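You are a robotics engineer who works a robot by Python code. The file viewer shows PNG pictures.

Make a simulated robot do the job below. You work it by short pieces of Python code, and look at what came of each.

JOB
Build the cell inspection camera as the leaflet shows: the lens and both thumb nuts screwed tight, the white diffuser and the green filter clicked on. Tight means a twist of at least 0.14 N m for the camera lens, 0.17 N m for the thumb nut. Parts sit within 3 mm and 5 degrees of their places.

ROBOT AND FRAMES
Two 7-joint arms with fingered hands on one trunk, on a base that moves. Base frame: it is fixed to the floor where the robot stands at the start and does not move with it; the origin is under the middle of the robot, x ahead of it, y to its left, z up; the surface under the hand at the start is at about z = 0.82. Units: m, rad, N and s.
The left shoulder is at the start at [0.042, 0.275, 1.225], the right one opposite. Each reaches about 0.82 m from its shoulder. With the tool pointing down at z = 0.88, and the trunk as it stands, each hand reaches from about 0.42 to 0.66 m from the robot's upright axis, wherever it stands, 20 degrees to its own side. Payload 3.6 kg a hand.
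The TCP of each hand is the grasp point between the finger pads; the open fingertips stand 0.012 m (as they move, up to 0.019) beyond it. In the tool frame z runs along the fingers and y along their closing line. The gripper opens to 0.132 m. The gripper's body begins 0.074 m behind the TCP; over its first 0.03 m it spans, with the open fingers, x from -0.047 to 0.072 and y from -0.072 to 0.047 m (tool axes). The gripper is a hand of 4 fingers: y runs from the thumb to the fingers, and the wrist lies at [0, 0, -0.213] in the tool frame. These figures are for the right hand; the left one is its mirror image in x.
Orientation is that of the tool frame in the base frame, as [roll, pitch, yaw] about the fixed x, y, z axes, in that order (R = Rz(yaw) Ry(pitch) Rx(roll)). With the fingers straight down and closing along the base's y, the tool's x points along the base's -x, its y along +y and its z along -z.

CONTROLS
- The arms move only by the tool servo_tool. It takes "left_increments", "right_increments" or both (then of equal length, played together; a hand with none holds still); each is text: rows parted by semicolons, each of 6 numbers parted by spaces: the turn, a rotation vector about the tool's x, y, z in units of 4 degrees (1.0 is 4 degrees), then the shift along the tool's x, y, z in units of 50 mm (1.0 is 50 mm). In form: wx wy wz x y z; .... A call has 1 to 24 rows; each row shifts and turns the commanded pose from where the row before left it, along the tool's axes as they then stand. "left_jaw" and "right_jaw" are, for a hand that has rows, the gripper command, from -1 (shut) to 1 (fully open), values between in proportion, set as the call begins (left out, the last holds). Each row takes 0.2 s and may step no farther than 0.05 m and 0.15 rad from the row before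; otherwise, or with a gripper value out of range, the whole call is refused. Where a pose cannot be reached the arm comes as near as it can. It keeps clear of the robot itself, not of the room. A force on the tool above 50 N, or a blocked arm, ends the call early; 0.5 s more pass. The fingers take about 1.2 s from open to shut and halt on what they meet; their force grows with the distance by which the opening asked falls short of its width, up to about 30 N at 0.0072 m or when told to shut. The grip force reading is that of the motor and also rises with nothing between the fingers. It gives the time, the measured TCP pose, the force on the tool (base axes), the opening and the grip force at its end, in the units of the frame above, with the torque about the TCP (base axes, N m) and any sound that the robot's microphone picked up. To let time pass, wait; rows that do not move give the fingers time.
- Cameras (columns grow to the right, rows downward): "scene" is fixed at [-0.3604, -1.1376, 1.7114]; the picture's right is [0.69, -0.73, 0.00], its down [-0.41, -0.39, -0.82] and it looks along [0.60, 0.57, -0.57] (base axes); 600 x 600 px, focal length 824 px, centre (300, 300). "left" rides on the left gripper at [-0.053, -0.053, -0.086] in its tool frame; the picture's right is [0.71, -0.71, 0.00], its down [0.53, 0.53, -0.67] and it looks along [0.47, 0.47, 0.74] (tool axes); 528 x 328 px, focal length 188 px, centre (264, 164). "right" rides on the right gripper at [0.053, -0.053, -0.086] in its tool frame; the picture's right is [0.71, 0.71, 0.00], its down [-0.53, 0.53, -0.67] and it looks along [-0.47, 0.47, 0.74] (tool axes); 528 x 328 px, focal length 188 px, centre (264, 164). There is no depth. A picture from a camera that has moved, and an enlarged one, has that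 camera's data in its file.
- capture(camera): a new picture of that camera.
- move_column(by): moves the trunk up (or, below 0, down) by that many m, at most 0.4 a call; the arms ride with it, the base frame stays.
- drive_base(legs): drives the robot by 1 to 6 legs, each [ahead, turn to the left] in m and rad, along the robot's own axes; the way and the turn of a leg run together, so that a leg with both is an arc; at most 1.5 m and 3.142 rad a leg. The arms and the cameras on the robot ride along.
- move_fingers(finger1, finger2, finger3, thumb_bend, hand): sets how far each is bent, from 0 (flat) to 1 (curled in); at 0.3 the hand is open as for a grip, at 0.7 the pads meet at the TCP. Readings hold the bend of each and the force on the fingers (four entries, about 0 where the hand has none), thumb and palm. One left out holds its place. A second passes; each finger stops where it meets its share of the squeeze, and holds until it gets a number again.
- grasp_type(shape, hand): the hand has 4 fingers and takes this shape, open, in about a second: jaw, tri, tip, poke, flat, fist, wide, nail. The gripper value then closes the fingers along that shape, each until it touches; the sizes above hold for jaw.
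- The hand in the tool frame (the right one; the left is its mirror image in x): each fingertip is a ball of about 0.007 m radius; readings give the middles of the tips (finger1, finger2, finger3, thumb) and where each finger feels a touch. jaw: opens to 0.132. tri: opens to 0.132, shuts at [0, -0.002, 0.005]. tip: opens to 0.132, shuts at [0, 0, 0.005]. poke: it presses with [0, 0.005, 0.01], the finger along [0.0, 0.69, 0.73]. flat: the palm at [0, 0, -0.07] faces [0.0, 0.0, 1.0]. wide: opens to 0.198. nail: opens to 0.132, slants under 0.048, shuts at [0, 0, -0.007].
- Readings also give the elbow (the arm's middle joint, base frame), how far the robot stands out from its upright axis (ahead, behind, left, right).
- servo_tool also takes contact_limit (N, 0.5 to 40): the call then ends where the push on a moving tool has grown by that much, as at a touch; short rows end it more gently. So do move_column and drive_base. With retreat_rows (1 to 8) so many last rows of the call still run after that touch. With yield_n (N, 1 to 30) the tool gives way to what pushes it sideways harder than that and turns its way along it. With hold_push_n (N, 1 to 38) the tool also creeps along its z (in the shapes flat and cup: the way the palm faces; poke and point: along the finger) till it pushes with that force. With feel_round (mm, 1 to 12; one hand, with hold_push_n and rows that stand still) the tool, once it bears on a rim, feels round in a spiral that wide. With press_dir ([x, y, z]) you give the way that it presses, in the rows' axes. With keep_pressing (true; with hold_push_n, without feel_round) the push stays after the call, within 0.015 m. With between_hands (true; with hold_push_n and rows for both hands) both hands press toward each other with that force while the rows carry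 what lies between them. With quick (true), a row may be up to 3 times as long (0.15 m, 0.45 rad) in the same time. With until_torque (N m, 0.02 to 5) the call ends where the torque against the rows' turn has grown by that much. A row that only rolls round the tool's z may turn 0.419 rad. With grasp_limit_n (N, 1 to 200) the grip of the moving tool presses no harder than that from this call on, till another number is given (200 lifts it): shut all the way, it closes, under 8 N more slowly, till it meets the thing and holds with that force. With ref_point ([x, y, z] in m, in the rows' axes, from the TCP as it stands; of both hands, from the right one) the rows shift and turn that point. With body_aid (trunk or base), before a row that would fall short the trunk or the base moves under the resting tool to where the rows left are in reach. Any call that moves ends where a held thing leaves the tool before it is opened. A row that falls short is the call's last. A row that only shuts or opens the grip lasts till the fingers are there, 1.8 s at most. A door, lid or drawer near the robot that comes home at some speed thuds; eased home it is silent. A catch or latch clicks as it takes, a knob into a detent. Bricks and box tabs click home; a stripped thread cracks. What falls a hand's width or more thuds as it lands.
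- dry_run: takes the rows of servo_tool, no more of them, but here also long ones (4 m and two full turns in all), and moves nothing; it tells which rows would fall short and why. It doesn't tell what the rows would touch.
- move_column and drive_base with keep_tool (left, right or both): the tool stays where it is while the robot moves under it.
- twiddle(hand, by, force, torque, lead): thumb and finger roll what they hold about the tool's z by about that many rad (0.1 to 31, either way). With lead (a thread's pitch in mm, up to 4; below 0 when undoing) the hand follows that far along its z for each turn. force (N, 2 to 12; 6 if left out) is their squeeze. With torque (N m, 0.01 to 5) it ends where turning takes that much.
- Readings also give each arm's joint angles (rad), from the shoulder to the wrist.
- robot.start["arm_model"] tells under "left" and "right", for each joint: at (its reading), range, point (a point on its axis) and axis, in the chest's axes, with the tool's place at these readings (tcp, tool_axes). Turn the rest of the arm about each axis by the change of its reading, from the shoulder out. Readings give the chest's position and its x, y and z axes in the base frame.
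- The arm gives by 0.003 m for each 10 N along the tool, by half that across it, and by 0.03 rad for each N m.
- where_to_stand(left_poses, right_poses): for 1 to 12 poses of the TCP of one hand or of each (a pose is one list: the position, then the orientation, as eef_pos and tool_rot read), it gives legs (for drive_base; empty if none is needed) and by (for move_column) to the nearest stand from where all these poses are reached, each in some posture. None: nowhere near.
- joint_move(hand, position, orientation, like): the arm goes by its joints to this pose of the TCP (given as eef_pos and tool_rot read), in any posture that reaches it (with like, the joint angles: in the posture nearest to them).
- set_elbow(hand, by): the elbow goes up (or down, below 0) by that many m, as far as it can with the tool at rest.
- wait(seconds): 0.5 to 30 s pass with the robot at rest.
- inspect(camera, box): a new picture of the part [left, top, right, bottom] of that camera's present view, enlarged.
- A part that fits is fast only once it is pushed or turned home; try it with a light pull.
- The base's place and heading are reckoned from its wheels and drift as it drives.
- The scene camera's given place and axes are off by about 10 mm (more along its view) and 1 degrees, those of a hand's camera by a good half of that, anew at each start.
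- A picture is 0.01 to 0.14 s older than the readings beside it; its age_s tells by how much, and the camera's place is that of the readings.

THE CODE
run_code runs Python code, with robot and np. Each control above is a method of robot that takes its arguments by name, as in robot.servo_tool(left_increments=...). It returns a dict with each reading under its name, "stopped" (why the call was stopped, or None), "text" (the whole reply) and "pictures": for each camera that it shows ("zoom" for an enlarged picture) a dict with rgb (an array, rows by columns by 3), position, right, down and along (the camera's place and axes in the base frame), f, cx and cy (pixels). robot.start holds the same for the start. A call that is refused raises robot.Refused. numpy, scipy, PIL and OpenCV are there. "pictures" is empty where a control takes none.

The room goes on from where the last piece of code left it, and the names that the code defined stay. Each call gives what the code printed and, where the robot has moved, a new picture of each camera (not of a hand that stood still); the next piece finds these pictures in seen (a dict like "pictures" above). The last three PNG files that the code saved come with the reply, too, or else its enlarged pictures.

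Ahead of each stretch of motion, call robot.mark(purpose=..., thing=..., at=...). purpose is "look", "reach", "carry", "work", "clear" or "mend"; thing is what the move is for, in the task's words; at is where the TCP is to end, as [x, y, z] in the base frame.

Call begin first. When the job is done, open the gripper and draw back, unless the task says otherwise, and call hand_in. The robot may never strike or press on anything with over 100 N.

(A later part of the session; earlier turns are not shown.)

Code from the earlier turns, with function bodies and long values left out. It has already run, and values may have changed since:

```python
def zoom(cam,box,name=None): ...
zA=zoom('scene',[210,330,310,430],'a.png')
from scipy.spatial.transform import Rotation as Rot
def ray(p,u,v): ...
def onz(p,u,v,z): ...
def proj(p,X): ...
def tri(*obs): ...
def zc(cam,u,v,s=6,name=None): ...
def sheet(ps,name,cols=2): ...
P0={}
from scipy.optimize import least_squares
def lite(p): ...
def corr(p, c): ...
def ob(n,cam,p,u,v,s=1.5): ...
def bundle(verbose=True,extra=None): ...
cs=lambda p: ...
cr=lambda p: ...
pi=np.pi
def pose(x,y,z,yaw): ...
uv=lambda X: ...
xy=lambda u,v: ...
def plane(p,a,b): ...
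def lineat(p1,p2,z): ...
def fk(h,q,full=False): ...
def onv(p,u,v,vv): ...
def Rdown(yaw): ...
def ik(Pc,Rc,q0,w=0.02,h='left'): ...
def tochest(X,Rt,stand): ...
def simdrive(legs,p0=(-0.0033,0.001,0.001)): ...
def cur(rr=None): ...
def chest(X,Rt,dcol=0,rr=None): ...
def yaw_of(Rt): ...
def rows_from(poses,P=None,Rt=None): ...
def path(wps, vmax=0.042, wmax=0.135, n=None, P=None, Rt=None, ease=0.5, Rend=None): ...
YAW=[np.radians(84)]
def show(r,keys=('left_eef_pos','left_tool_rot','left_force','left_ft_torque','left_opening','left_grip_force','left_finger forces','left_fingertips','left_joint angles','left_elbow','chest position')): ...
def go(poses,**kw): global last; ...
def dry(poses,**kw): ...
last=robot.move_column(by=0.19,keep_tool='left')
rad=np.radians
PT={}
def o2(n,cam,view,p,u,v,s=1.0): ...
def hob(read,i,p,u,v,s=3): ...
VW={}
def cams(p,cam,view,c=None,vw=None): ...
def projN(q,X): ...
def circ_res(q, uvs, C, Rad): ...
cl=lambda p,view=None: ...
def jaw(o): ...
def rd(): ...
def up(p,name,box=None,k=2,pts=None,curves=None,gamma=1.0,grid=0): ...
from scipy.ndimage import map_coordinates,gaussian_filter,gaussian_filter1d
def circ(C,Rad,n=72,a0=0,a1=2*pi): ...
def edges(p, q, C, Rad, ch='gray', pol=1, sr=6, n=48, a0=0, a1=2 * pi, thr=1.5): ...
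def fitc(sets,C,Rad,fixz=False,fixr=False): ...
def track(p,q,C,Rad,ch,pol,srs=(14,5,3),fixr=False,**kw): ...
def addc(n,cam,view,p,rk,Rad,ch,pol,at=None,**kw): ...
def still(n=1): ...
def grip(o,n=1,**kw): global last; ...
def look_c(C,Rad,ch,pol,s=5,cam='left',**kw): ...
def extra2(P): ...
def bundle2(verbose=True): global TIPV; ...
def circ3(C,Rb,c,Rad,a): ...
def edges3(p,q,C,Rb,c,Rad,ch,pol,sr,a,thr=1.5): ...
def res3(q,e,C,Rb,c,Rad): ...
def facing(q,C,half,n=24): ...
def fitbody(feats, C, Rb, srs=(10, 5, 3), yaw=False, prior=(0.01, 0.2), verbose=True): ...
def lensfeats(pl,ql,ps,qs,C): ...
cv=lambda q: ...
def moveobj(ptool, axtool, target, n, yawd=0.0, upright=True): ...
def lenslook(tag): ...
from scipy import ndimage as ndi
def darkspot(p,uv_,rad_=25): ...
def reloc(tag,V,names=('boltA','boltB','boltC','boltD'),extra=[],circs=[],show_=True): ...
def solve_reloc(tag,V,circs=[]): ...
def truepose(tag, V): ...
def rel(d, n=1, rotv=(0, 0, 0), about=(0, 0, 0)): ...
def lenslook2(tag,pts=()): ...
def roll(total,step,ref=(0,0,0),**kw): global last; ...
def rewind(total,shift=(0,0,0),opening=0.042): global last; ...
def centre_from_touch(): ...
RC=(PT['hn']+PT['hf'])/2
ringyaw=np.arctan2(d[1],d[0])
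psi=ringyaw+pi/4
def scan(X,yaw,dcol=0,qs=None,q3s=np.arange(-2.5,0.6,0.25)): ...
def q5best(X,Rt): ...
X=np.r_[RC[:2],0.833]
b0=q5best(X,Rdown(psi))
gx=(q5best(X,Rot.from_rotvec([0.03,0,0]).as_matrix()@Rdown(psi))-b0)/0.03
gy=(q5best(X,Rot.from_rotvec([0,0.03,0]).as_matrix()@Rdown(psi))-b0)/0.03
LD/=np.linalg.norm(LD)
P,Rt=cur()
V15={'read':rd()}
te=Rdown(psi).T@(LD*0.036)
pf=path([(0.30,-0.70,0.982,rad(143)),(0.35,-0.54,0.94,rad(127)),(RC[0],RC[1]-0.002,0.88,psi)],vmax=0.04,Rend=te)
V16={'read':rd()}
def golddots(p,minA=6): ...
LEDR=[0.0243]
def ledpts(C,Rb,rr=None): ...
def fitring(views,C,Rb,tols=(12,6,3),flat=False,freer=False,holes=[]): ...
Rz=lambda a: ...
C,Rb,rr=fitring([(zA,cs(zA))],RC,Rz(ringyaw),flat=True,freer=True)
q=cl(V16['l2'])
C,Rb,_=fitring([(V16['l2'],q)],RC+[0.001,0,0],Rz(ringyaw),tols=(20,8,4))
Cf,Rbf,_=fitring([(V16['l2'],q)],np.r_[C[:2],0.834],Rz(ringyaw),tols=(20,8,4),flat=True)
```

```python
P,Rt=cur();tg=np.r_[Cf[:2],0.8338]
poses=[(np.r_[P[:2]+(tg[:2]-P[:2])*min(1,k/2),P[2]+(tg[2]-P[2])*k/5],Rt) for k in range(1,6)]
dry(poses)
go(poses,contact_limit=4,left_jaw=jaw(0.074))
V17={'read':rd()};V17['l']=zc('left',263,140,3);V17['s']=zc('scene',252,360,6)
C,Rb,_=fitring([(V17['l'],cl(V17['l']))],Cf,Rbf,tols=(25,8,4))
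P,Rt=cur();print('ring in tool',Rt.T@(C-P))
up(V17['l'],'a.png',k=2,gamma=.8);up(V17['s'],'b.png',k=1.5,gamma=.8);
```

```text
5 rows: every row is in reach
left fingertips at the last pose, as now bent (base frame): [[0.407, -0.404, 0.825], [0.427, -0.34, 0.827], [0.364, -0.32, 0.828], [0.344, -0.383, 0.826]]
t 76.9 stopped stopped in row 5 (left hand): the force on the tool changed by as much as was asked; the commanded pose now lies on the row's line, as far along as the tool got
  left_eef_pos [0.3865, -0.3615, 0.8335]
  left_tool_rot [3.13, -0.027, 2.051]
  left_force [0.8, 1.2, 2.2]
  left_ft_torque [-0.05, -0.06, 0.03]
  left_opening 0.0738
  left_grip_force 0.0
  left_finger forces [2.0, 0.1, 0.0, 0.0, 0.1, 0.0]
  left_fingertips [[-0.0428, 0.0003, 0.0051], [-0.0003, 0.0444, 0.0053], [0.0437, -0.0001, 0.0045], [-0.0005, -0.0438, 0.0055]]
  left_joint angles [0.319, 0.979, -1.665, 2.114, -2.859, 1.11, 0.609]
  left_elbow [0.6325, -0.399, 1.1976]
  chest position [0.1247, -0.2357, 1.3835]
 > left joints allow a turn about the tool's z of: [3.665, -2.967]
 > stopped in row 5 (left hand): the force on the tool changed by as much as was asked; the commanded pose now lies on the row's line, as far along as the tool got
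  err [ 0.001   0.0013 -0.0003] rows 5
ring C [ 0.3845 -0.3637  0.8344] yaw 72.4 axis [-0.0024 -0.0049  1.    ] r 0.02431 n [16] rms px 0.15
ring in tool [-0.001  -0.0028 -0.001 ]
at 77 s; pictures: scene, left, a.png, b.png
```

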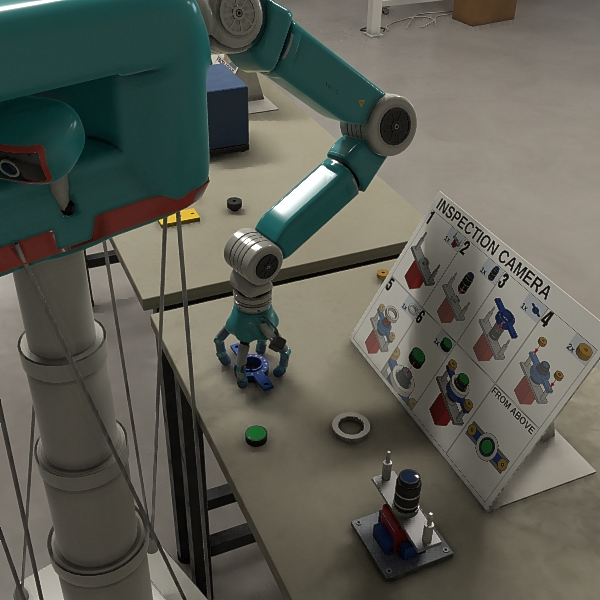

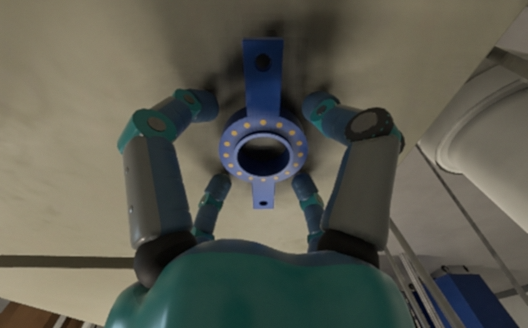

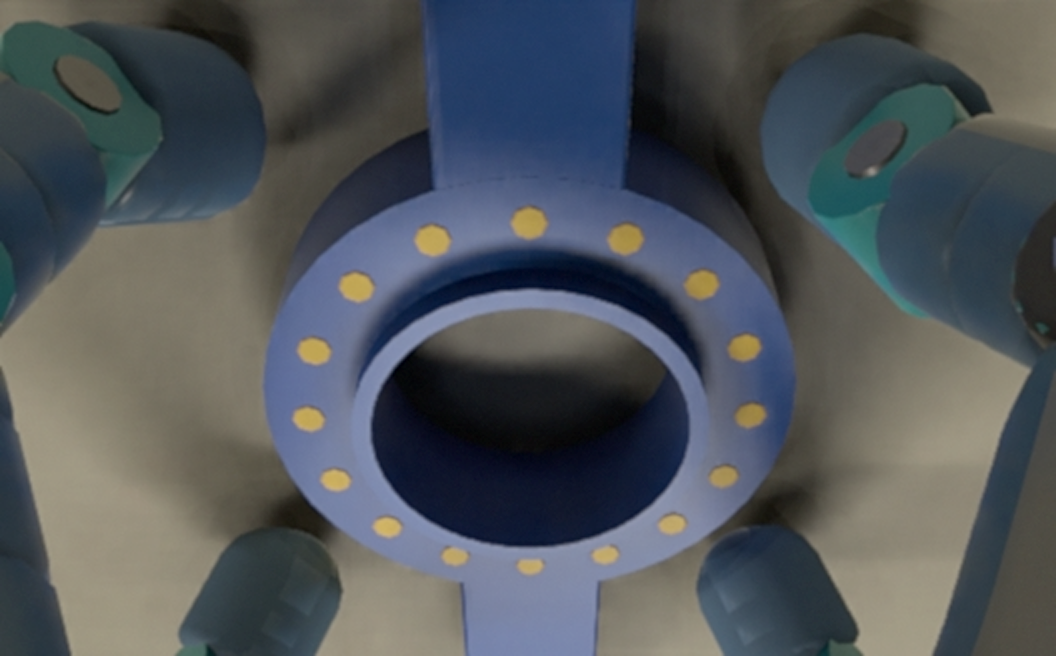

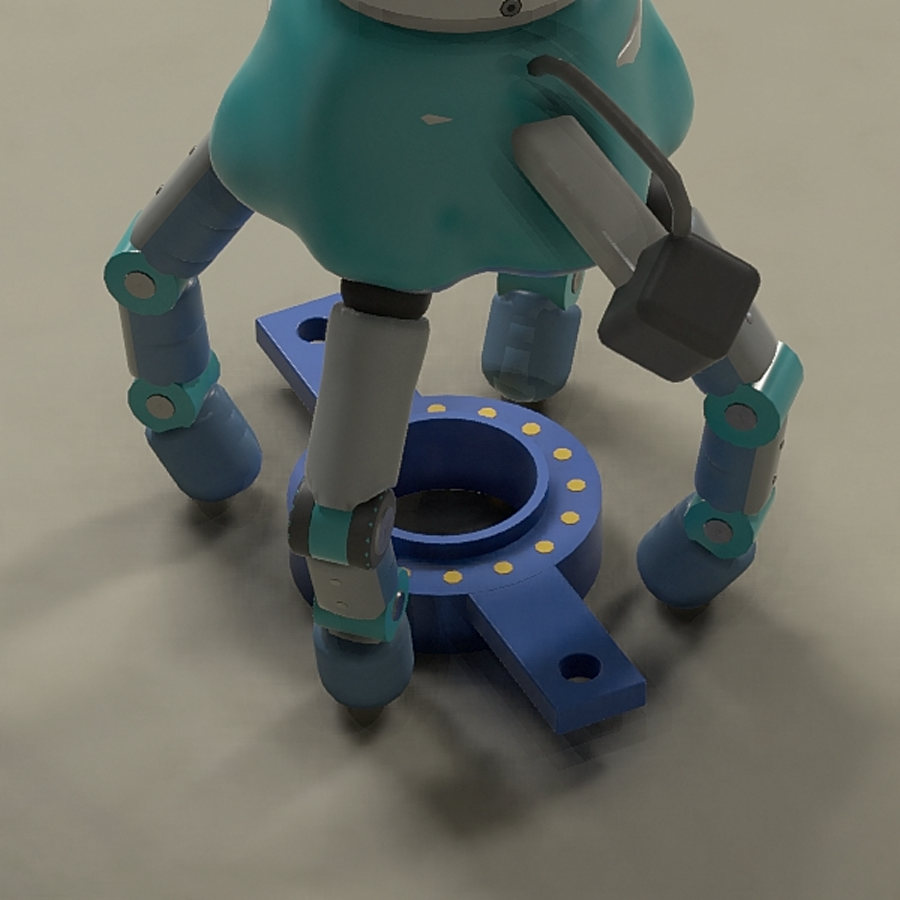

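```python
P,Rt=cur();d=Rt@np.array([-0.001,-0.0026,0]);d[2]=0.001
go([(P+d,Rt),(P+d,Rt)],left_jaw=jaw(0.070))
grip(None,grasp_limit_n=12);print(last['left_touch'])
V18={'read':rd()};V18['l']=zc('left',263,140,3)
C,Rb,_=fitring([(V18['l'],cl(V18['l']))],C,Rb,tols=(25,8,4))
P,Rt=cur();RINGP=Rt.T@(C-P);RINGR=Rt.T@Rb;print('ring in tool',RINGP,RINGR)
up(V18['l'],'a.png',k=2,gamma=.8);
```

```text
t 77.8 stopped None
  left_eef_pos [0.383, -0.3638, 0.834]
  left_tool_rot [3.131, -0.031, 2.05]
  left_force [0.0, -0.2, -1.3]
  left_ft_torque [0.01, 0.01, -0.01]
  left_opening 0.07
  left_grip_force 0.1
  left_finger forces [0.1, 0.1, 0.1, 0.0, 0.0, 0.0]
  left_fingertips [[-0.0406, 0.0, 0.0047], [-0.0002, 0.0407, 0.005], [0.0422, -0.0003, 0.005], [-0.0005, -0.0421, 0.0051]]
  left_joint angles [0.325, 0.976, -1.663, 2.115, -2.85, 1.114, 0.607]
  left_elbow [0.6314, -0.3989, 1.201]
  chest position [0.1248, -0.2358, 1.3835]
 > left joints allow a turn about the tool's z of: [3.84, -2.967]
  err [-0.0017 -0.0002 -0.0005] rows 2
t 79.0 stopped None
  left_eef_pos [0.3846, -0.3648, 0.8348]
  left_tool_rot [3.131, -0.031, 2.05]
  left_force [-0.5, -0.2, -0.1]
  left_ft_torque [-0.01, 0.0, 0.0]
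  left_opening 0.0533
  left_grip_force 11.5
  left_finger forces [8.3, 9.4, 8.6, 0.0, 9.0, 0.0]
  left_fingertips [[-0.0332, 0.0006, 0.0053], [-0.0004, 0.034, 0.0051], [0.0329, -0.0003, 0.0049], [-0.0004, -0.0322, 0.0049]]
  left_joint angles [0.325, 0.976, -1.663, 2.112, -2.848, 1.112, 0.606]
  left_elbow [0.6319, -0.3978, 1.2019]
  chest position [0.1248, -0.2359, 1.3835]
 > left joints allow a turn about the tool's z of: [3.84, -2.967]
[[-0.0284, 0.0004, 0.005], [0.0001, 0.0293, 0.0049], [0.0289, 0.0019, 0.0041], [0.0003, -0.0282, 0.0052]]
ring C [ 0.3847 -0.3628  0.8354] yaw 72.31 axis [ 0.0011 -0.002   1.    ] r 0.02431 n [16] rms px 0.15
ring in tool [ 0.0018  0.0011 -0.0006] [[ 0.705   0.7087  0.0287]
 [ 0.7087 -0.7054  0.0106]
 [ 0.0278  0.0129 -0.9995]]
at 79 s; pictures: scene, left, a.png
```

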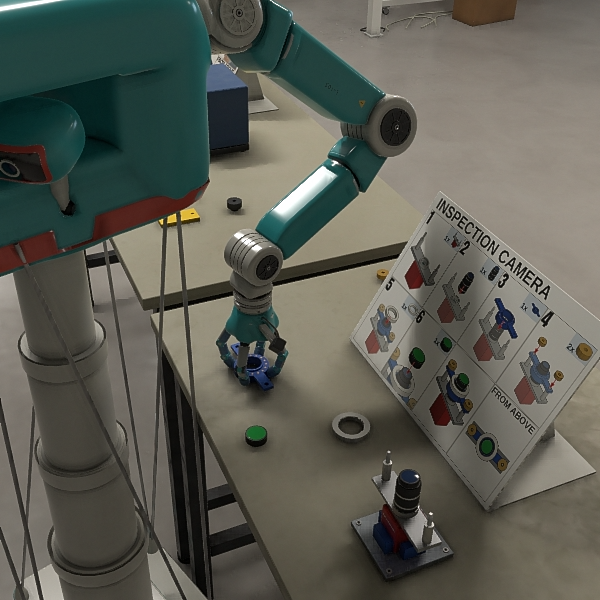

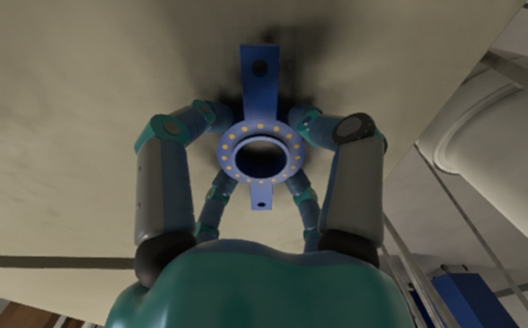

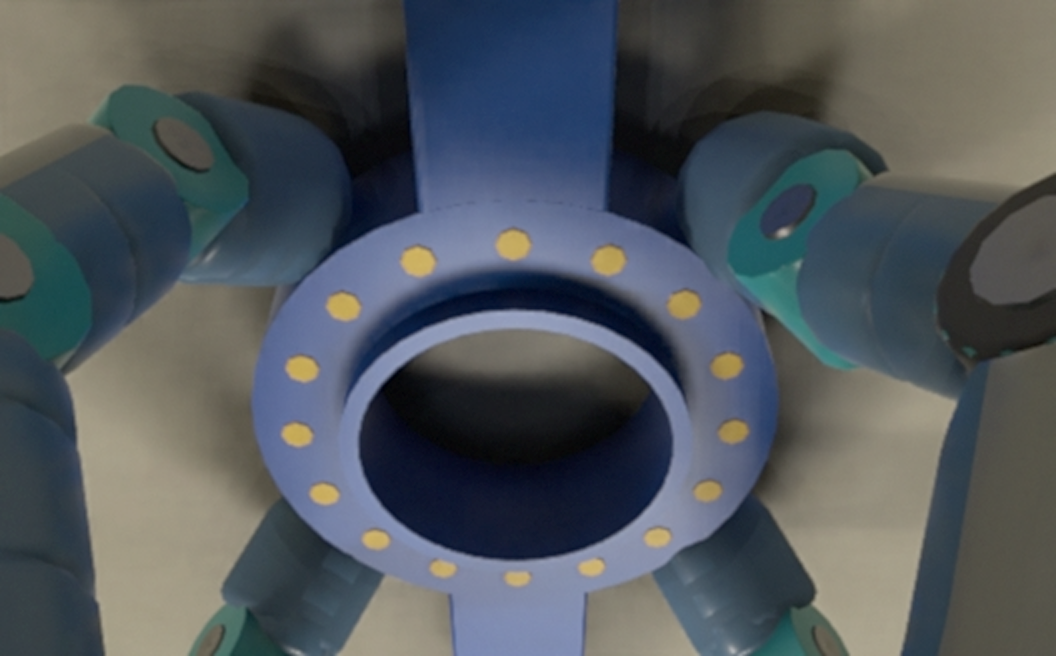

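```python
d=PT['p1']-PT['p2'];baryaw=np.arctan2(d[1],d[0]);print(np.degrees(baryaw))
Rtg=Rz(baryaw)@RINGR.T;Ctg=np.r_[PT['mount'][:2],0.966];Ptg=Ctg-Rtg@RINGP
yt=yaw_of(Rtg);te=Rot.from_matrix(Rdown(yt).T@Rtg).as_rotvec()
P,Rt=cur()
pg=path([(P[0]-0.001,P[1]-0.006,0.862,YAW[0]),(0.362,-0.46,0.925,rad(116)),(0.32,-0.62,0.975,rad(114)),(*Ptg,yt)],vmax=0.04,Rend=te);dry(pg)
for p_,R_ in pg: print(p_)
robot.mark(purpose="carry",thing="blue ring light",at=[float(Ptg[0]),float(Ptg[1]),0.917])
go(pg);print(last['left_touch'])
V19={'read':rd()};V19['l']=zc('left',263,150,3);V19['s']=zc('scene',410,480,5);V19['n']=zc('left',262,68,5)
up(V19['s'],'b.png',k=1.6,gamma=.8,grid=50);up(V19['n'],'a.png',k=2,gamma=.7,grid=50);
```

```text
67.42444562970823
13 rows: every row is in reach
left fingertips at the last pose, as now bent (base frame): [[0.294, -0.788, 0.959], [0.313, -0.745, 0.96], [0.269, -0.727, 0.961], [0.251, -0.77, 0.959]]
[ 0.3837 -0.3704  0.8609]
[ 0.3805 -0.3846  0.8835]
[ 0.3745 -0.4096  0.9024]
[ 0.366  -0.4442  0.9187]
[ 0.356  -0.4836  0.9345]
[ 0.3456 -0.5237  0.9502]
[ 0.3351 -0.5635  0.9636]
[ 0.3248 -0.6023  0.9726]
[ 0.3148 -0.6394  0.9762]
[ 0.3055 -0.6738  0.9756]
[ 0.2972 -0.7048  0.9728]
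[ 0.2896 -0.7327  0.9692]
[ 0.2826 -0.7589  0.9654]
t 82.1 stopped None
  left_eef_pos [0.2805, -0.7582, 0.9652]
  left_tool_rot [3.134, -0.03, 1.963]
  left_force [-0.2, 0.6, -0.6]
  left_ft_torque [0.02, 0.01, 0.02]
  left_opening 0.0527
  left_grip_force 12.0
  left_finger forces [10.0, 11.8, 10.5, 0.1, 10.3, 0.0]
  left_fingertips [[-0.0332, 0.0006, 0.0053], [-0.0004, 0.034, 0.0051], [0.0329, -0.0003, 0.0049], [-0.0001, -0.0323, 0.0044]]
  left_joint angles [1.059, 0.635, -1.332, 1.25, -1.815, 1.257, -0.244]
  left_elbow [0.4856, -0.5834, 1.2786]
  chest position [0.124, -0.2373, 1.3831]
 > left joints allow a turn about the tool's z of: [2.793, -3.316]
  err [-0.0021  0.0007 -0.0002] rows 13
[[-0.029, -0.0006, 0.0053], [0.0005, 0.0302, 0.0046], [0.0291, 0.0011, 0.0052], [0.0008, -0.028, 0.0049]]
at 82 s; pictures: scene, left, b.png, a.png
```

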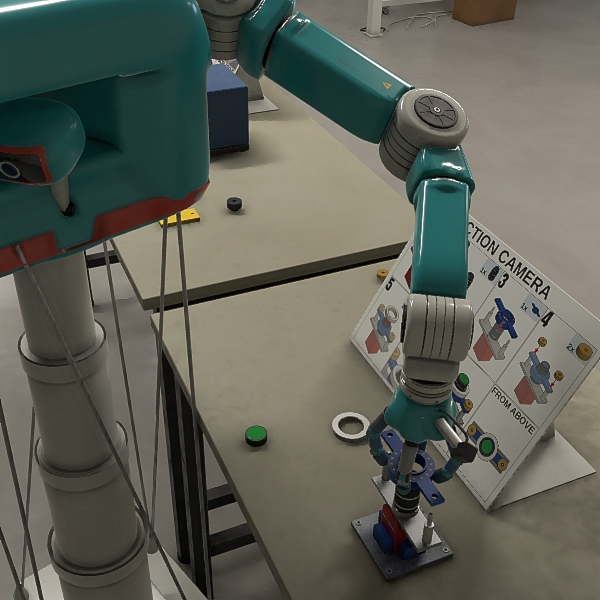

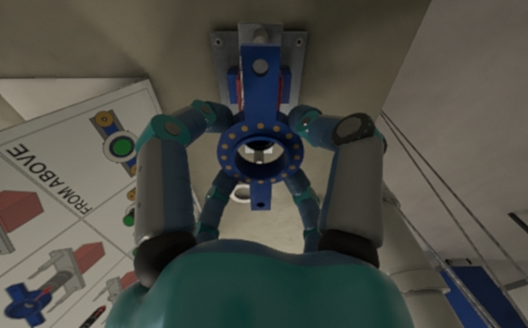

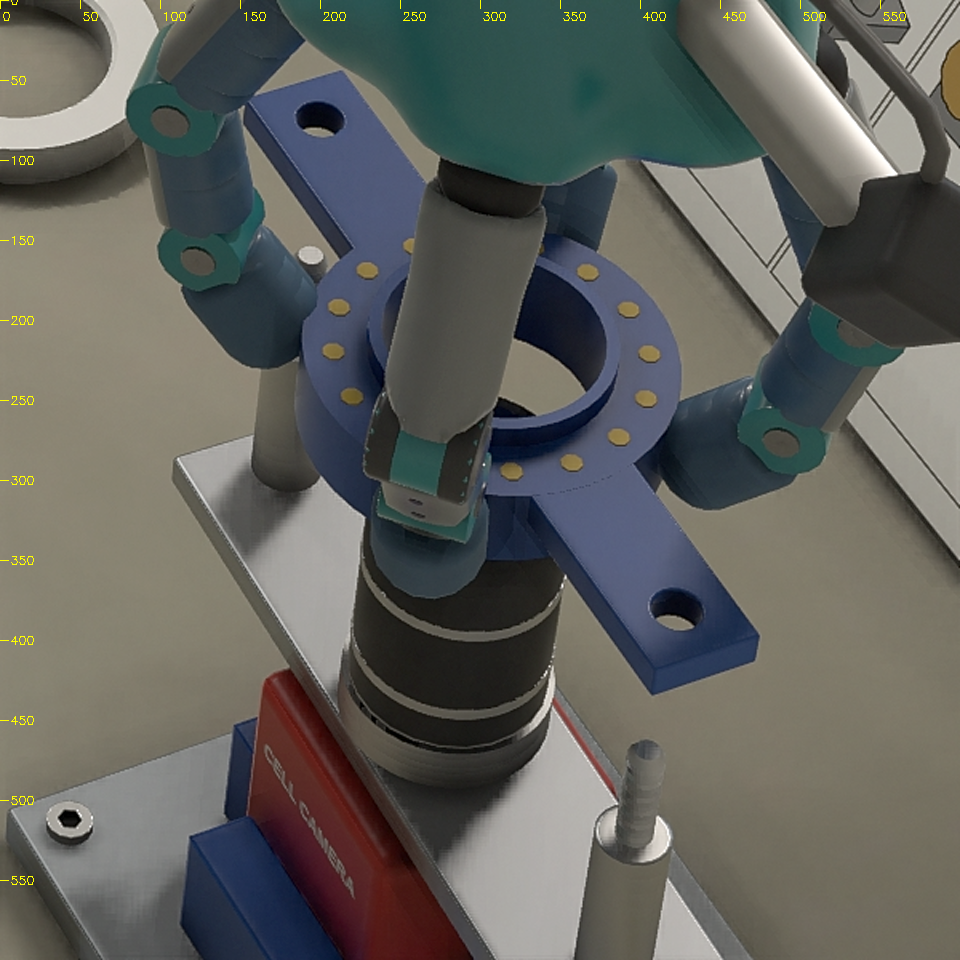

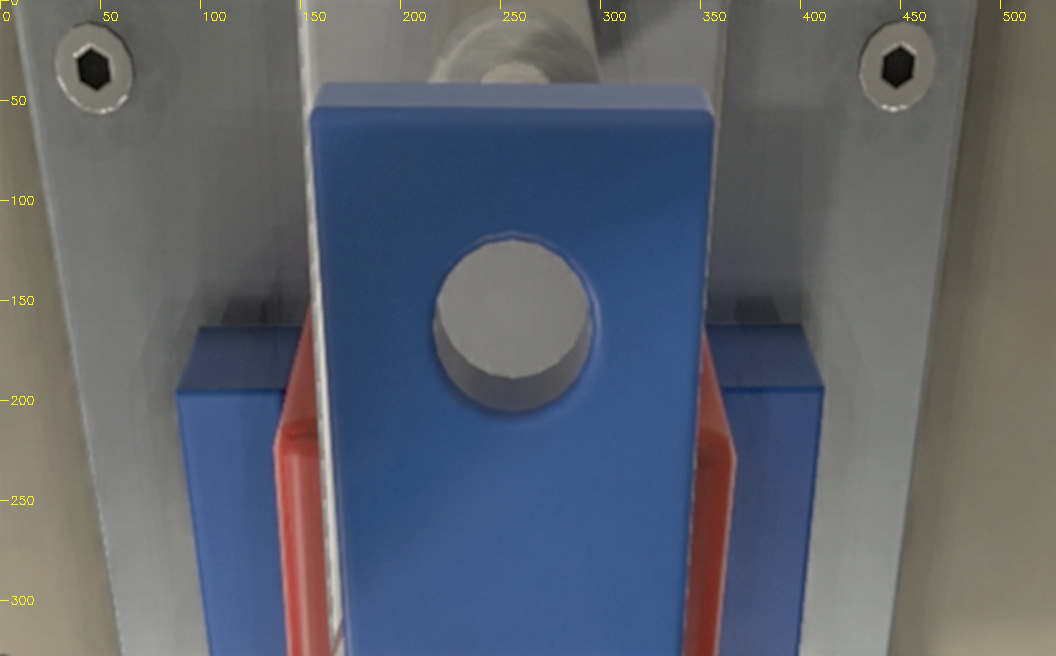

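```python
qs=cs(V19['s']);print([proj(qs,PT[n]) for n in ('p1','p2','boltB')],darkspot(V19['s'],proj(qs,PT['boltB']),10))
q15=cs(V15['s']);print([proj(q15,PT[n]) for n in ('p1','p2')])
def ringpose(tag,V):
    # ring in the hand camera, then the hand camera in the room from bolts and the ring's dots in the scene picture
    P,Rt=cur(V['read']);VW[tag]=np.zeros(6)
    C,Rb,_=fitring([(V['l'],cl(V['l']))],P+Rt@RINGP,Rt@RINGR,tols=(20,8,4))
    rp,rR=Rt.T@(C-P),Rt.T@Rb
    x,ims=reloc(tag,V,names=('boltA','boltC'))
    qs=cs(V['s']);d=golddots(V['s']);V['c']=V['l']
    for tol in (9,4,2.5):
        Pt,Rtt=truepose(tag,V);pr=projN(qs,ledpts(Pt+Rtt@rp,Rtt@rR));m=[]
        for i in range(16):
            dd=np.linalg.norm(d[:,:2]-pr[i],axis=1);j=dd.argmin()
            if dd[j]<tol: m.append((i,j))
        med=np.median([d[j,2] for i,j in m]);m=[(i,j) for i,j in m if d[j,2]>0.8*med]
        def f(x):
            VW[tag]=x;Pt,Rtt=truepose(tag,V);L=ledpts(Pt+Rtt@rp,Rtt@rR)
            r=[(proj(cl(p,tag),PT[n])-o)/0.7 for n,p,o in V['obs']]+[(proj(qs,L[i])-d[j,:2])/0.7 for i,j in m]
            return np.concatenate(r+[x/[.003,.003,.003,.001,.001,.001]])
        s=least_squares(f,VW[tag].copy(),x_scale=1e-3,loss='soft_l1');VW[tag]=s.x
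    Pt,Rtt=truepose(tag,V);C,Rb=Pt+Rtt@rp,Rtt@rR
    print('corr',(s.x*1000).round(1),'n',len(m),'res',s.fun[:4].round(1),np.abs(s.fun[4:-6]).mean().round(2))
    print('ring',C,'off mm',((C-PT['mount'])[:2]*1000).round(2),'yaw err deg',round(np.degrees(yaw_of(Rb)-baryaw),2),'axis',Rb[:,2])
    return C,Rb,rp,rR
C,Rb,rp,rR=ringpose('V19',V19)
up(V19['s'],'a.png',box=(150,120,450,560),k=2.4,pts=[proj(qs,PT[n]) for n in ('p1','p2')]+list(projN(qs,ledpts(C,Rb)))+[proj(qs,C+Rb@np.array([-0.055,0,0]))]);
```

```text
[array([188.9993, 162.0968]), array([410.1051, 467.6372]), array([ 43.7931, 512.1365])] [ 43.5541 511.8333]
[array([184.8055, 104.5273]), array([450.1358, 471.1802])]
ring C [ 0.2823 -0.7576  0.9661] yaw 66.97 axis [ 0.0035 -0.0046  1.    ] r 0.02431 n [15] rms px 0.21
V19 view corr [ 0.27  0.34  0.72  0.29 -0.88  1.23] ['boltA', 'boltC'] [-0.3  0.   0.3 -0.1] []
corr [ 0.2  0.3  0.4  0.3 -0.9  1.3] n 11 res [-0.1  0.2  0.2 -0.1] 0.16
ring [ 0.282  -0.7573  0.9645] off mm [-0.84 -0.44] yaw err deg -0.45 axis [ 0.0041 -0.0046  1.    ]
at 82 s; pictures: a.png
```

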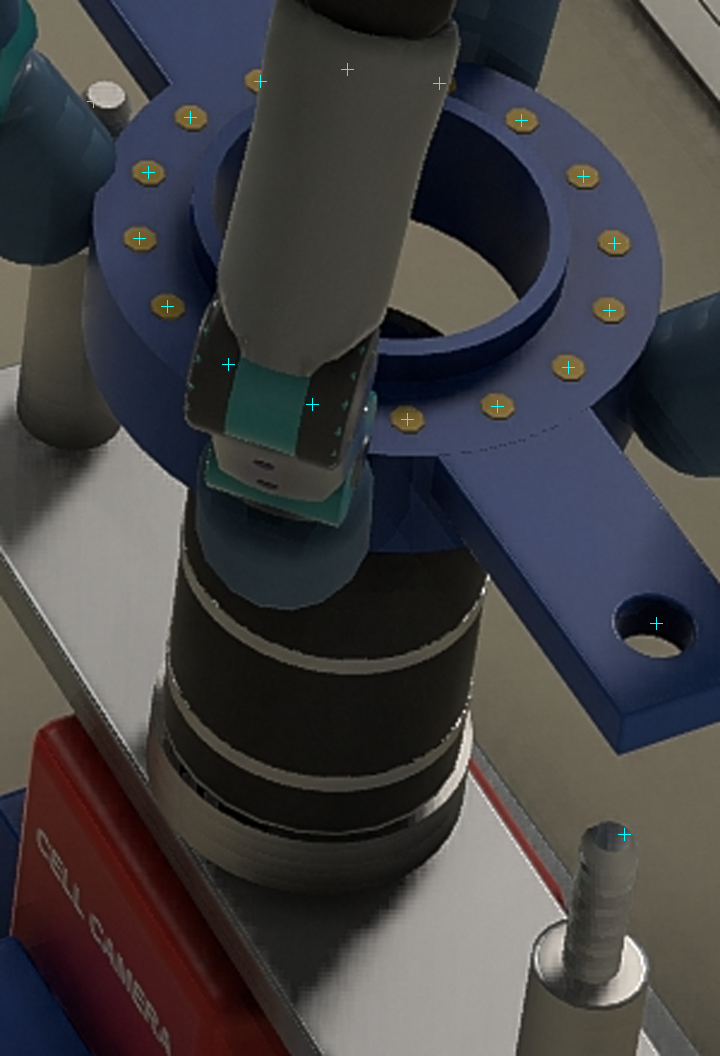

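```python
sp=zc('scene',410,490,6);q=cs(sp)
a=proj(q,PT['p1']);b=proj(q,PT['p2']);print(a,b)
i1=up(sp,None,box=(int(a[0])-30,int(a[1])-30,int(a[0])+30,int(a[1])+30),k=9,grid=10);i2=up(sp,None,box=(int(b[0])-35,int(b[1])-25,int(b[0])+25,int(b[1])+95),k=7,grid=10)
sheet([i1,i2],'a.png')
q15=cs(V15['s'])
for n,at in (('p1',(190.5,102)),('p2',(443,472.5))):
    e,Cn,Rr,rms=track(V15['s'],q15,onz(q15,*at,PT[n][2]),0.0019,'gray',1,srs=(3,2));print(n,Cn,Rr,rms,len(e),Cn-PT[n])
    e,Cn,Rr,rms=track(P0['s_fix'],cs(P0['s_fix']),PT[n],0.0019,'gray',1,srs=(3,2));print('  old',Cn,Rr,rms,len(e),Cn-PT[n])
```

```text
[166.8055  74.5273] [432.1358 441.1802]
p1 [ 0.3057 -0.7065  0.9324] 0.001975786321657517 0.1052150202374342 48 [ 0.0017 -0.0004  0.    ]
  old [ 0.3042 -0.7059  0.9324] 0.0019822574983655488 0.10956450449862486 48 [0.0002 0.0003 0.    ]
p2 [ 0.2606 -0.8068  0.9324] 0.001979200188039805 0.09508254100244545 48 [-0.0012  0.0007  0.    ]
  old [ 0.2621 -0.8075  0.9324] 0.0019910208054279167 0.08501101660208807 48 [0.0003 0.0001 0.    ]
at 82 s; pictures: a.png
```

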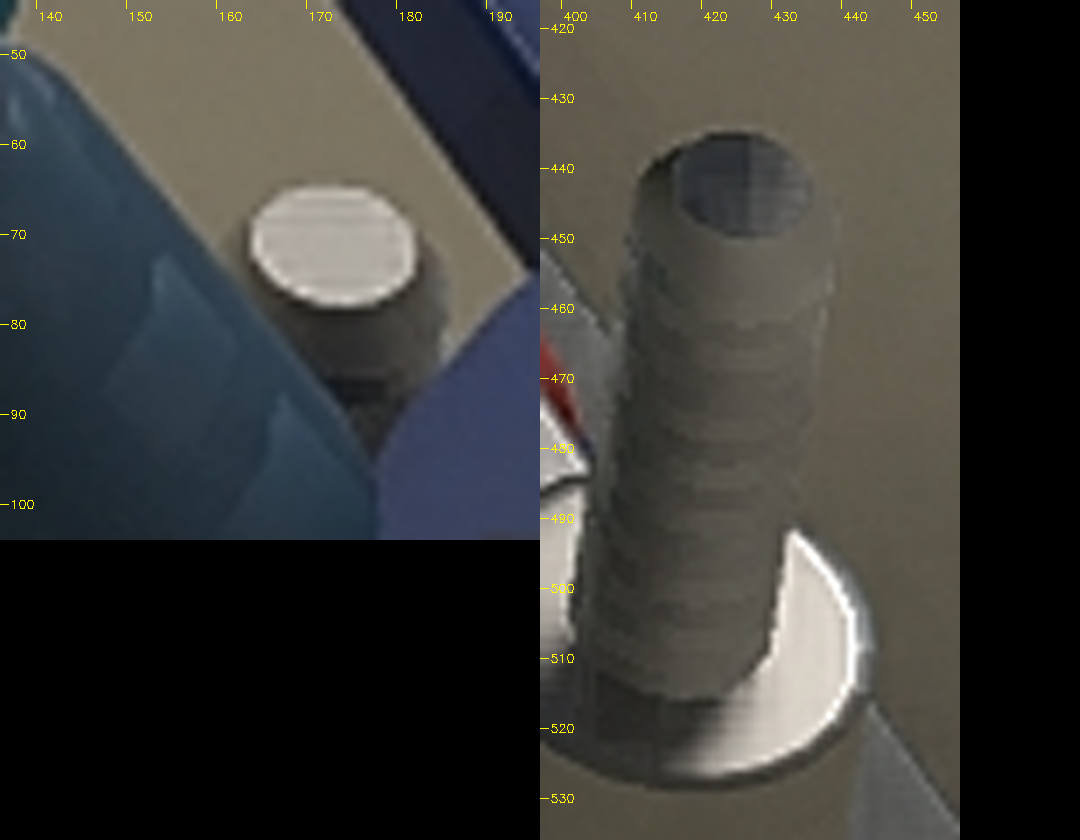

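```python
ST1=PT['p1']+[0.0015,-0.0007,0];ST2=PT['p2']+[-0.0015,0.0006,0]
d=ST1-ST2;baryaw=np.arctan2(d[1],d[0]);MC=(ST1+ST2)/2;print(np.degrees(baryaw),MC)
def place_rel(C,Rb,Ctg,Rtg_,rp,zs):
    # first row: all of the side shift and turn, then down through the heights zs (object point rp in the tool)
    P,Rt=cur();D=Rtg_@Rb.T;X0=P+Rt@rp;Rn=D@Rt;out=[]
    for z in zs:
        X=X0+np.r_[(Ctg-C)[:2],z-C[2]];out.append((X-Rn@rp,Rn))
    return out
go(place_rel(C,Rb,MC,Rz(baryaw),rp,[0.962,0.955,0.947,0.9405]),contact_limit=3)
V20={'read':rd()};V20['l']=zc('left',263,150,3);V20['s']=zc('scene',410,480,5);V20['n']=zc('left',262,60,5)
C,Rb,rp,rR=ringpose('V20',V20)
up(V20['s'],'b.png',k=1.6,gamma=.8);up(V20['n'],'a.png',k=2,gamma=.7,pts=[proj(cl(V20['n'],'V20'),ST2),proj(cl(V20['n'],'V20'),C+Rb@np.array([-0.055,0,0]))]);
```

```text
65.71783613083286 [ 0.2829 -0.7569  0.9324]
t 83.8 stopped None
  left_eef_pos [0.2823, -0.757, 0.9397]
  left_tool_rot [3.134, -0.026, 1.942]
  left_force [1.0, 0.4, -0.2]
  left_ft_torque [-0.01, -0.03, 0.02]
  left_opening 0.0528
  left_grip_force 12.1
  left_finger forces [10.5, 12.0, 10.7, 0.0, 10.3, 0.0]
  left_fingertips [[-0.0332, 0.0006, 0.0053], [0.0003, 0.0332, 0.0052], [0.0329, -0.0003, 0.0049], [-0.0001, -0.0323, 0.0044]]
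  left_joint angles [1.031, 0.599, -1.351, 1.187, -1.836, 1.215, -0.288]
  left_elbow [0.4785, -0.5804, 1.2666]
  chest position [0.1242, -0.2372, 1.3831]
 > left joints allow a turn about the tool's z of: [2.618, -3.665]
  err [ 0.001   0.0008 -0.0015] rows 4
ring C [ 0.2832 -0.7573  0.9398] yaw 65.54 axis [-0.0063 -0.0006  1.    ] r 0.02431 n [14] rms px 0.15
V20 view corr [-0.95  1.1  -0.59  0.31  0.62  0.07] ['boltA', 'boltC'] [ 0.1 -0.1 -0.   0.1] []
corr [ 0.2  1.6 -0.4  0.2  0.9  0.1] n 11 res [ 0.  -0.   0.1  0. ] 0.18
ring [ 0.2832 -0.7565  0.9402] off mm [0.31 0.36] yaw err deg -0.1 axis [-0.0054 -0.0009  1.    ]
at 84 s; pictures: scene, left, b.png, a.png
```

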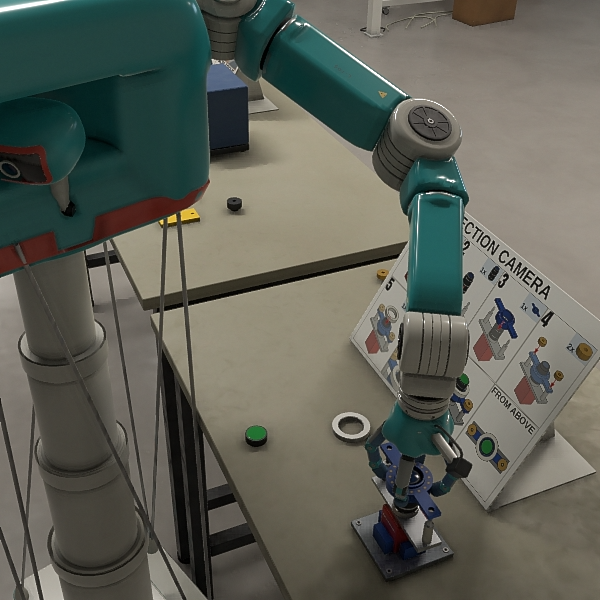

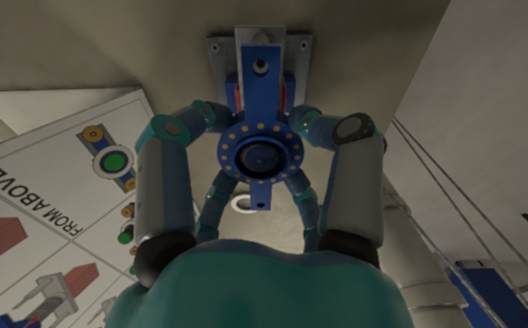

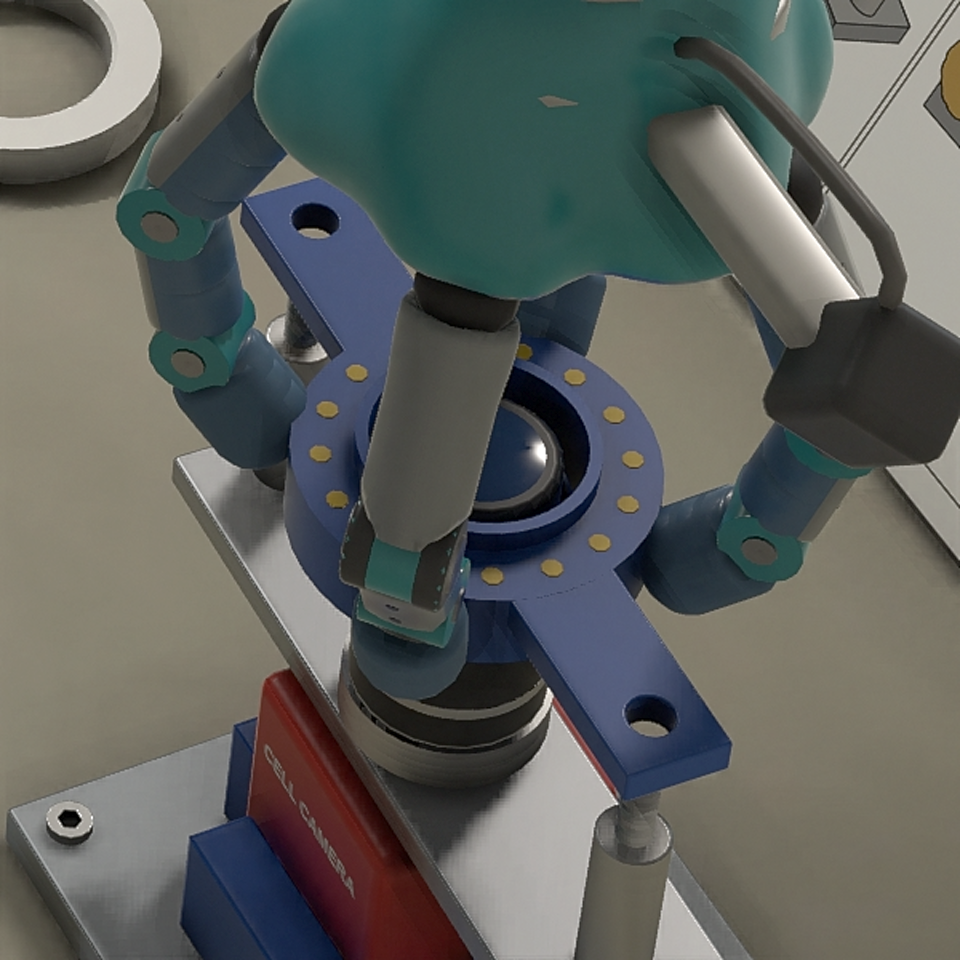

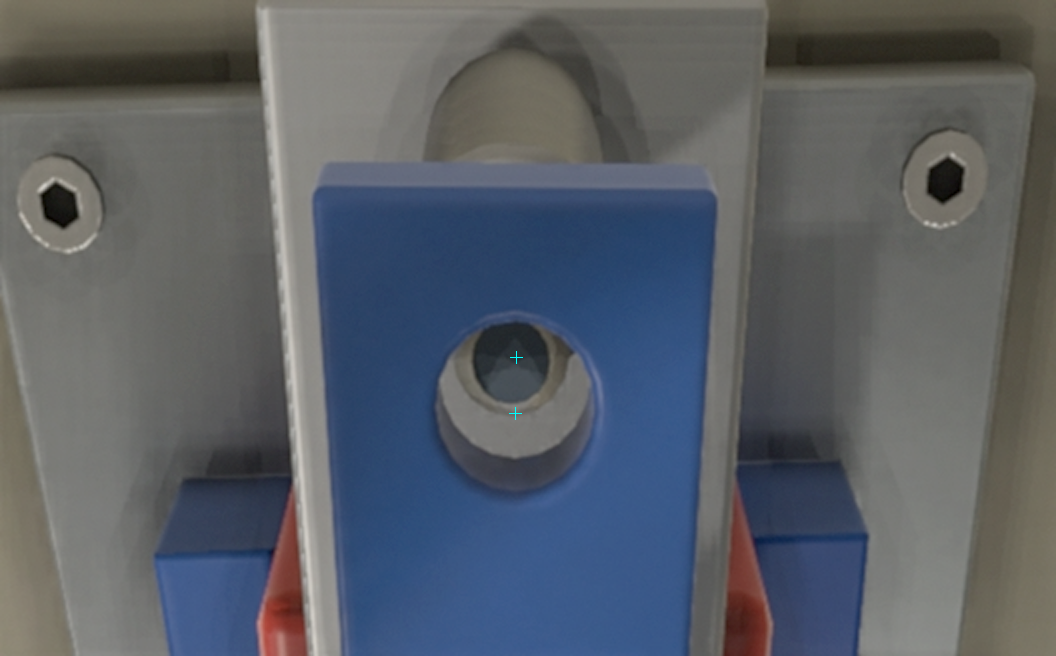

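```python
Rhalf=Rot.from_rotvec(0.5*Rot.from_matrix(Rz(baryaw)@Rb.T).as_rotvec()).as_matrix()@Rb
go(place_rel(C,Rb,(MC+C)/2,Rhalf,rp,[0.9375,0.933,0.928,0.923,0.920,0.918,0.9165,0.915,0.9135]),contact_limit=4)
V21={'read':rd()};V21['l']=zc('left',263,150,3);V21['s']=zc('scene',410,490,5);V21['n']=zc('left',262,60,5)
C,Rb,rp,rR=ringpose('V21',V21)
up(V21['s'],'b.png',k=1.6,gamma=.8);up(V21['n'],'a.png',k=2,gamma=.7);
```

```text
t 85.8 stopped stopped in row 8 (left hand): the force on the tool changed by as much as was asked; the commanded pose now lies on the row's line, as far along as the tool got
  left_eef_pos [0.2831, -0.7589, 0.9198]
  left_tool_rot [3.134, -0.024, 1.94]
  left_force [-0.8, -0.7, 1.8]
  left_ft_torque [-0.01, 0.01, -0.01]
  left_opening 0.0531
  left_grip_force 11.8
  left_finger forces [10.6, 12.1, 11.4, 0.0, 11.1, 0.0]
  left_fingertips [[-0.0332, 0.0006, 0.0053], [0.0003, 0.0332, 0.0052], [0.0329, -0.0003, 0.0049], [-0.0001, -0.0323, 0.0044]]
  left_joint angles [1.011, 0.559, -1.36, 1.11, -1.843, 1.178, -0.325]
  left_elbow [0.467, -0.5775, 1.2564]
  chest position [0.124, -0.2369, 1.3831]
 > left joints allow a turn about the tool's z of: [2.618, -3.665]
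 > stopped in row 8 (left hand): the force on the tool changed by as much as was asked; the commanded pose now lies on the row's line, as far along as the tool got
  err [ 0.001  -0.0017  0.0068] rows 9
ring C [ 0.2836 -0.758   0.9199] yaw 65.62 axis [0.001 0.001 1.   ] r 0.02431 n [9] rms px 0.14
V21 view corr [-0.25  0.73  0.5   0.54  0.    0.3 ] ['boltA', 'boltC'] [-0.   0.   0.1 -0. ] []
corr [-0.3  0.3  0.3  0.6 -0.   0.3] n 9 res [ 0. -0.  0.  0.] 0.17
ring [ 0.2831 -0.7575  0.9197] off mm [ 0.24 -0.66] yaw err deg -0.1 axis [0.0012 0.0006 1.    ]
at 86 s; pictures: scene, left, b.png, a.png
```

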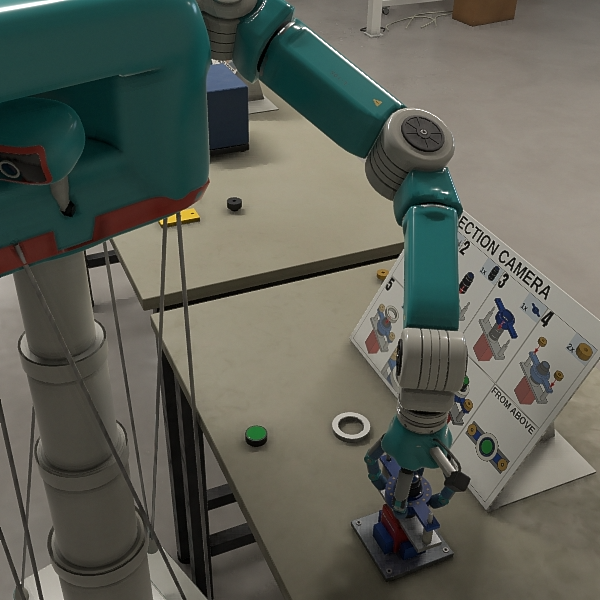

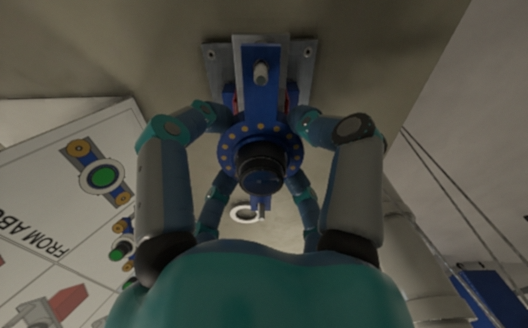

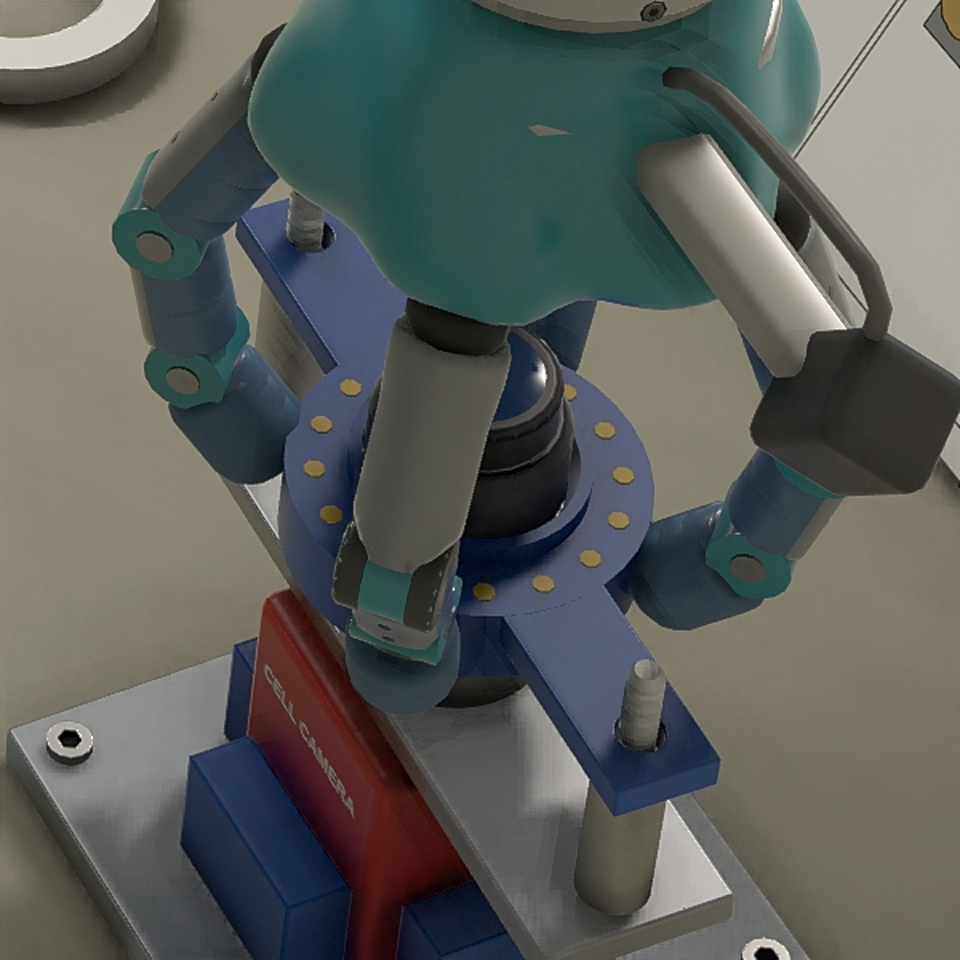

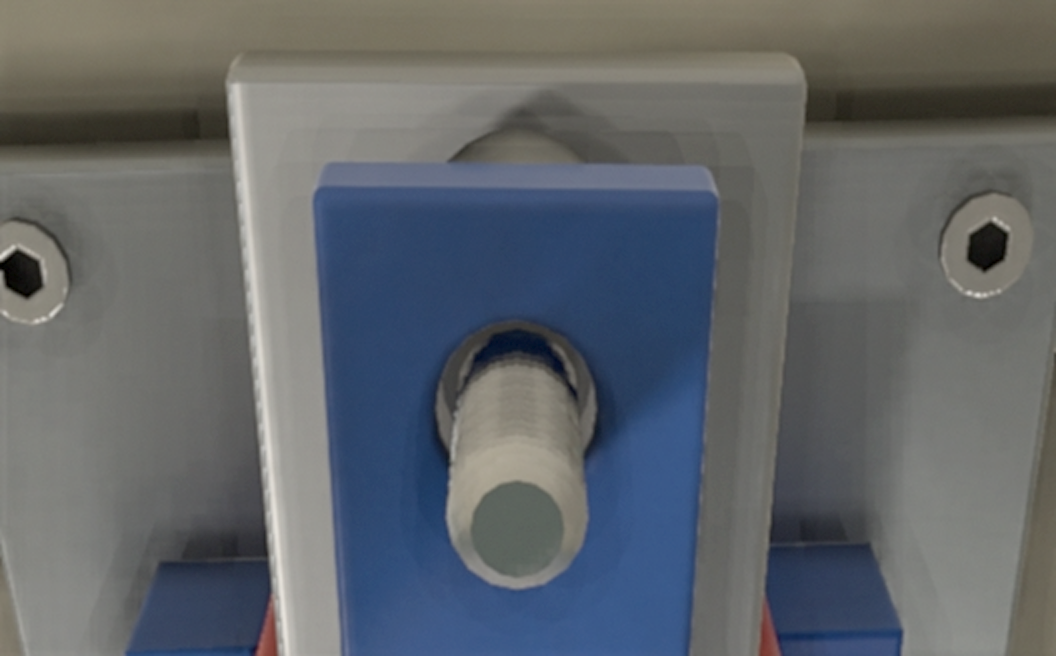

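```python
def z_on_axis(q,xy_,u,v):
    o,d=ray(q,u,v);t=((xy_[:2]-o[:2])@d[:2])/(d[:2]@d[:2]);return (o+t*d)
q15=cs(V15['s'])
e,Cn,Rr,rms=track(V15['s'],q15,onz(q15,433,535,0.913),0.006,'gray',1,srs=(4,2));print(Cn,Rr,rms,len(e));uv_=proj(q15,Cn);print('shoulder',z_on_axis(q15,ST2+[0.0003,0.0001,0],*uv_))
q21=cs(V21['s']);top=onz(q21,385,495.5,0.9197);print('arm corner',top,z_on_axis(q21,top,383.5,509.5))
up(V21['s'],'a.png',box=(340,400,470,540),k=6,grid=10,gamma=.7,curves=[projN(q21,circ(np.r_[ST2[:2],0.9137],0.006))]);
```

```text
[ 0.2611 -0.8066  0.913 ] 0.005463788352313603 0.6262907591447492 38
shoulder [ 0.2606 -0.8069  0.9136]
arm corner [ 0.2481 -0.8119  0.9197] [ 0.2482 -0.8121  0.9147]
at 86 s; pictures: a.png
```

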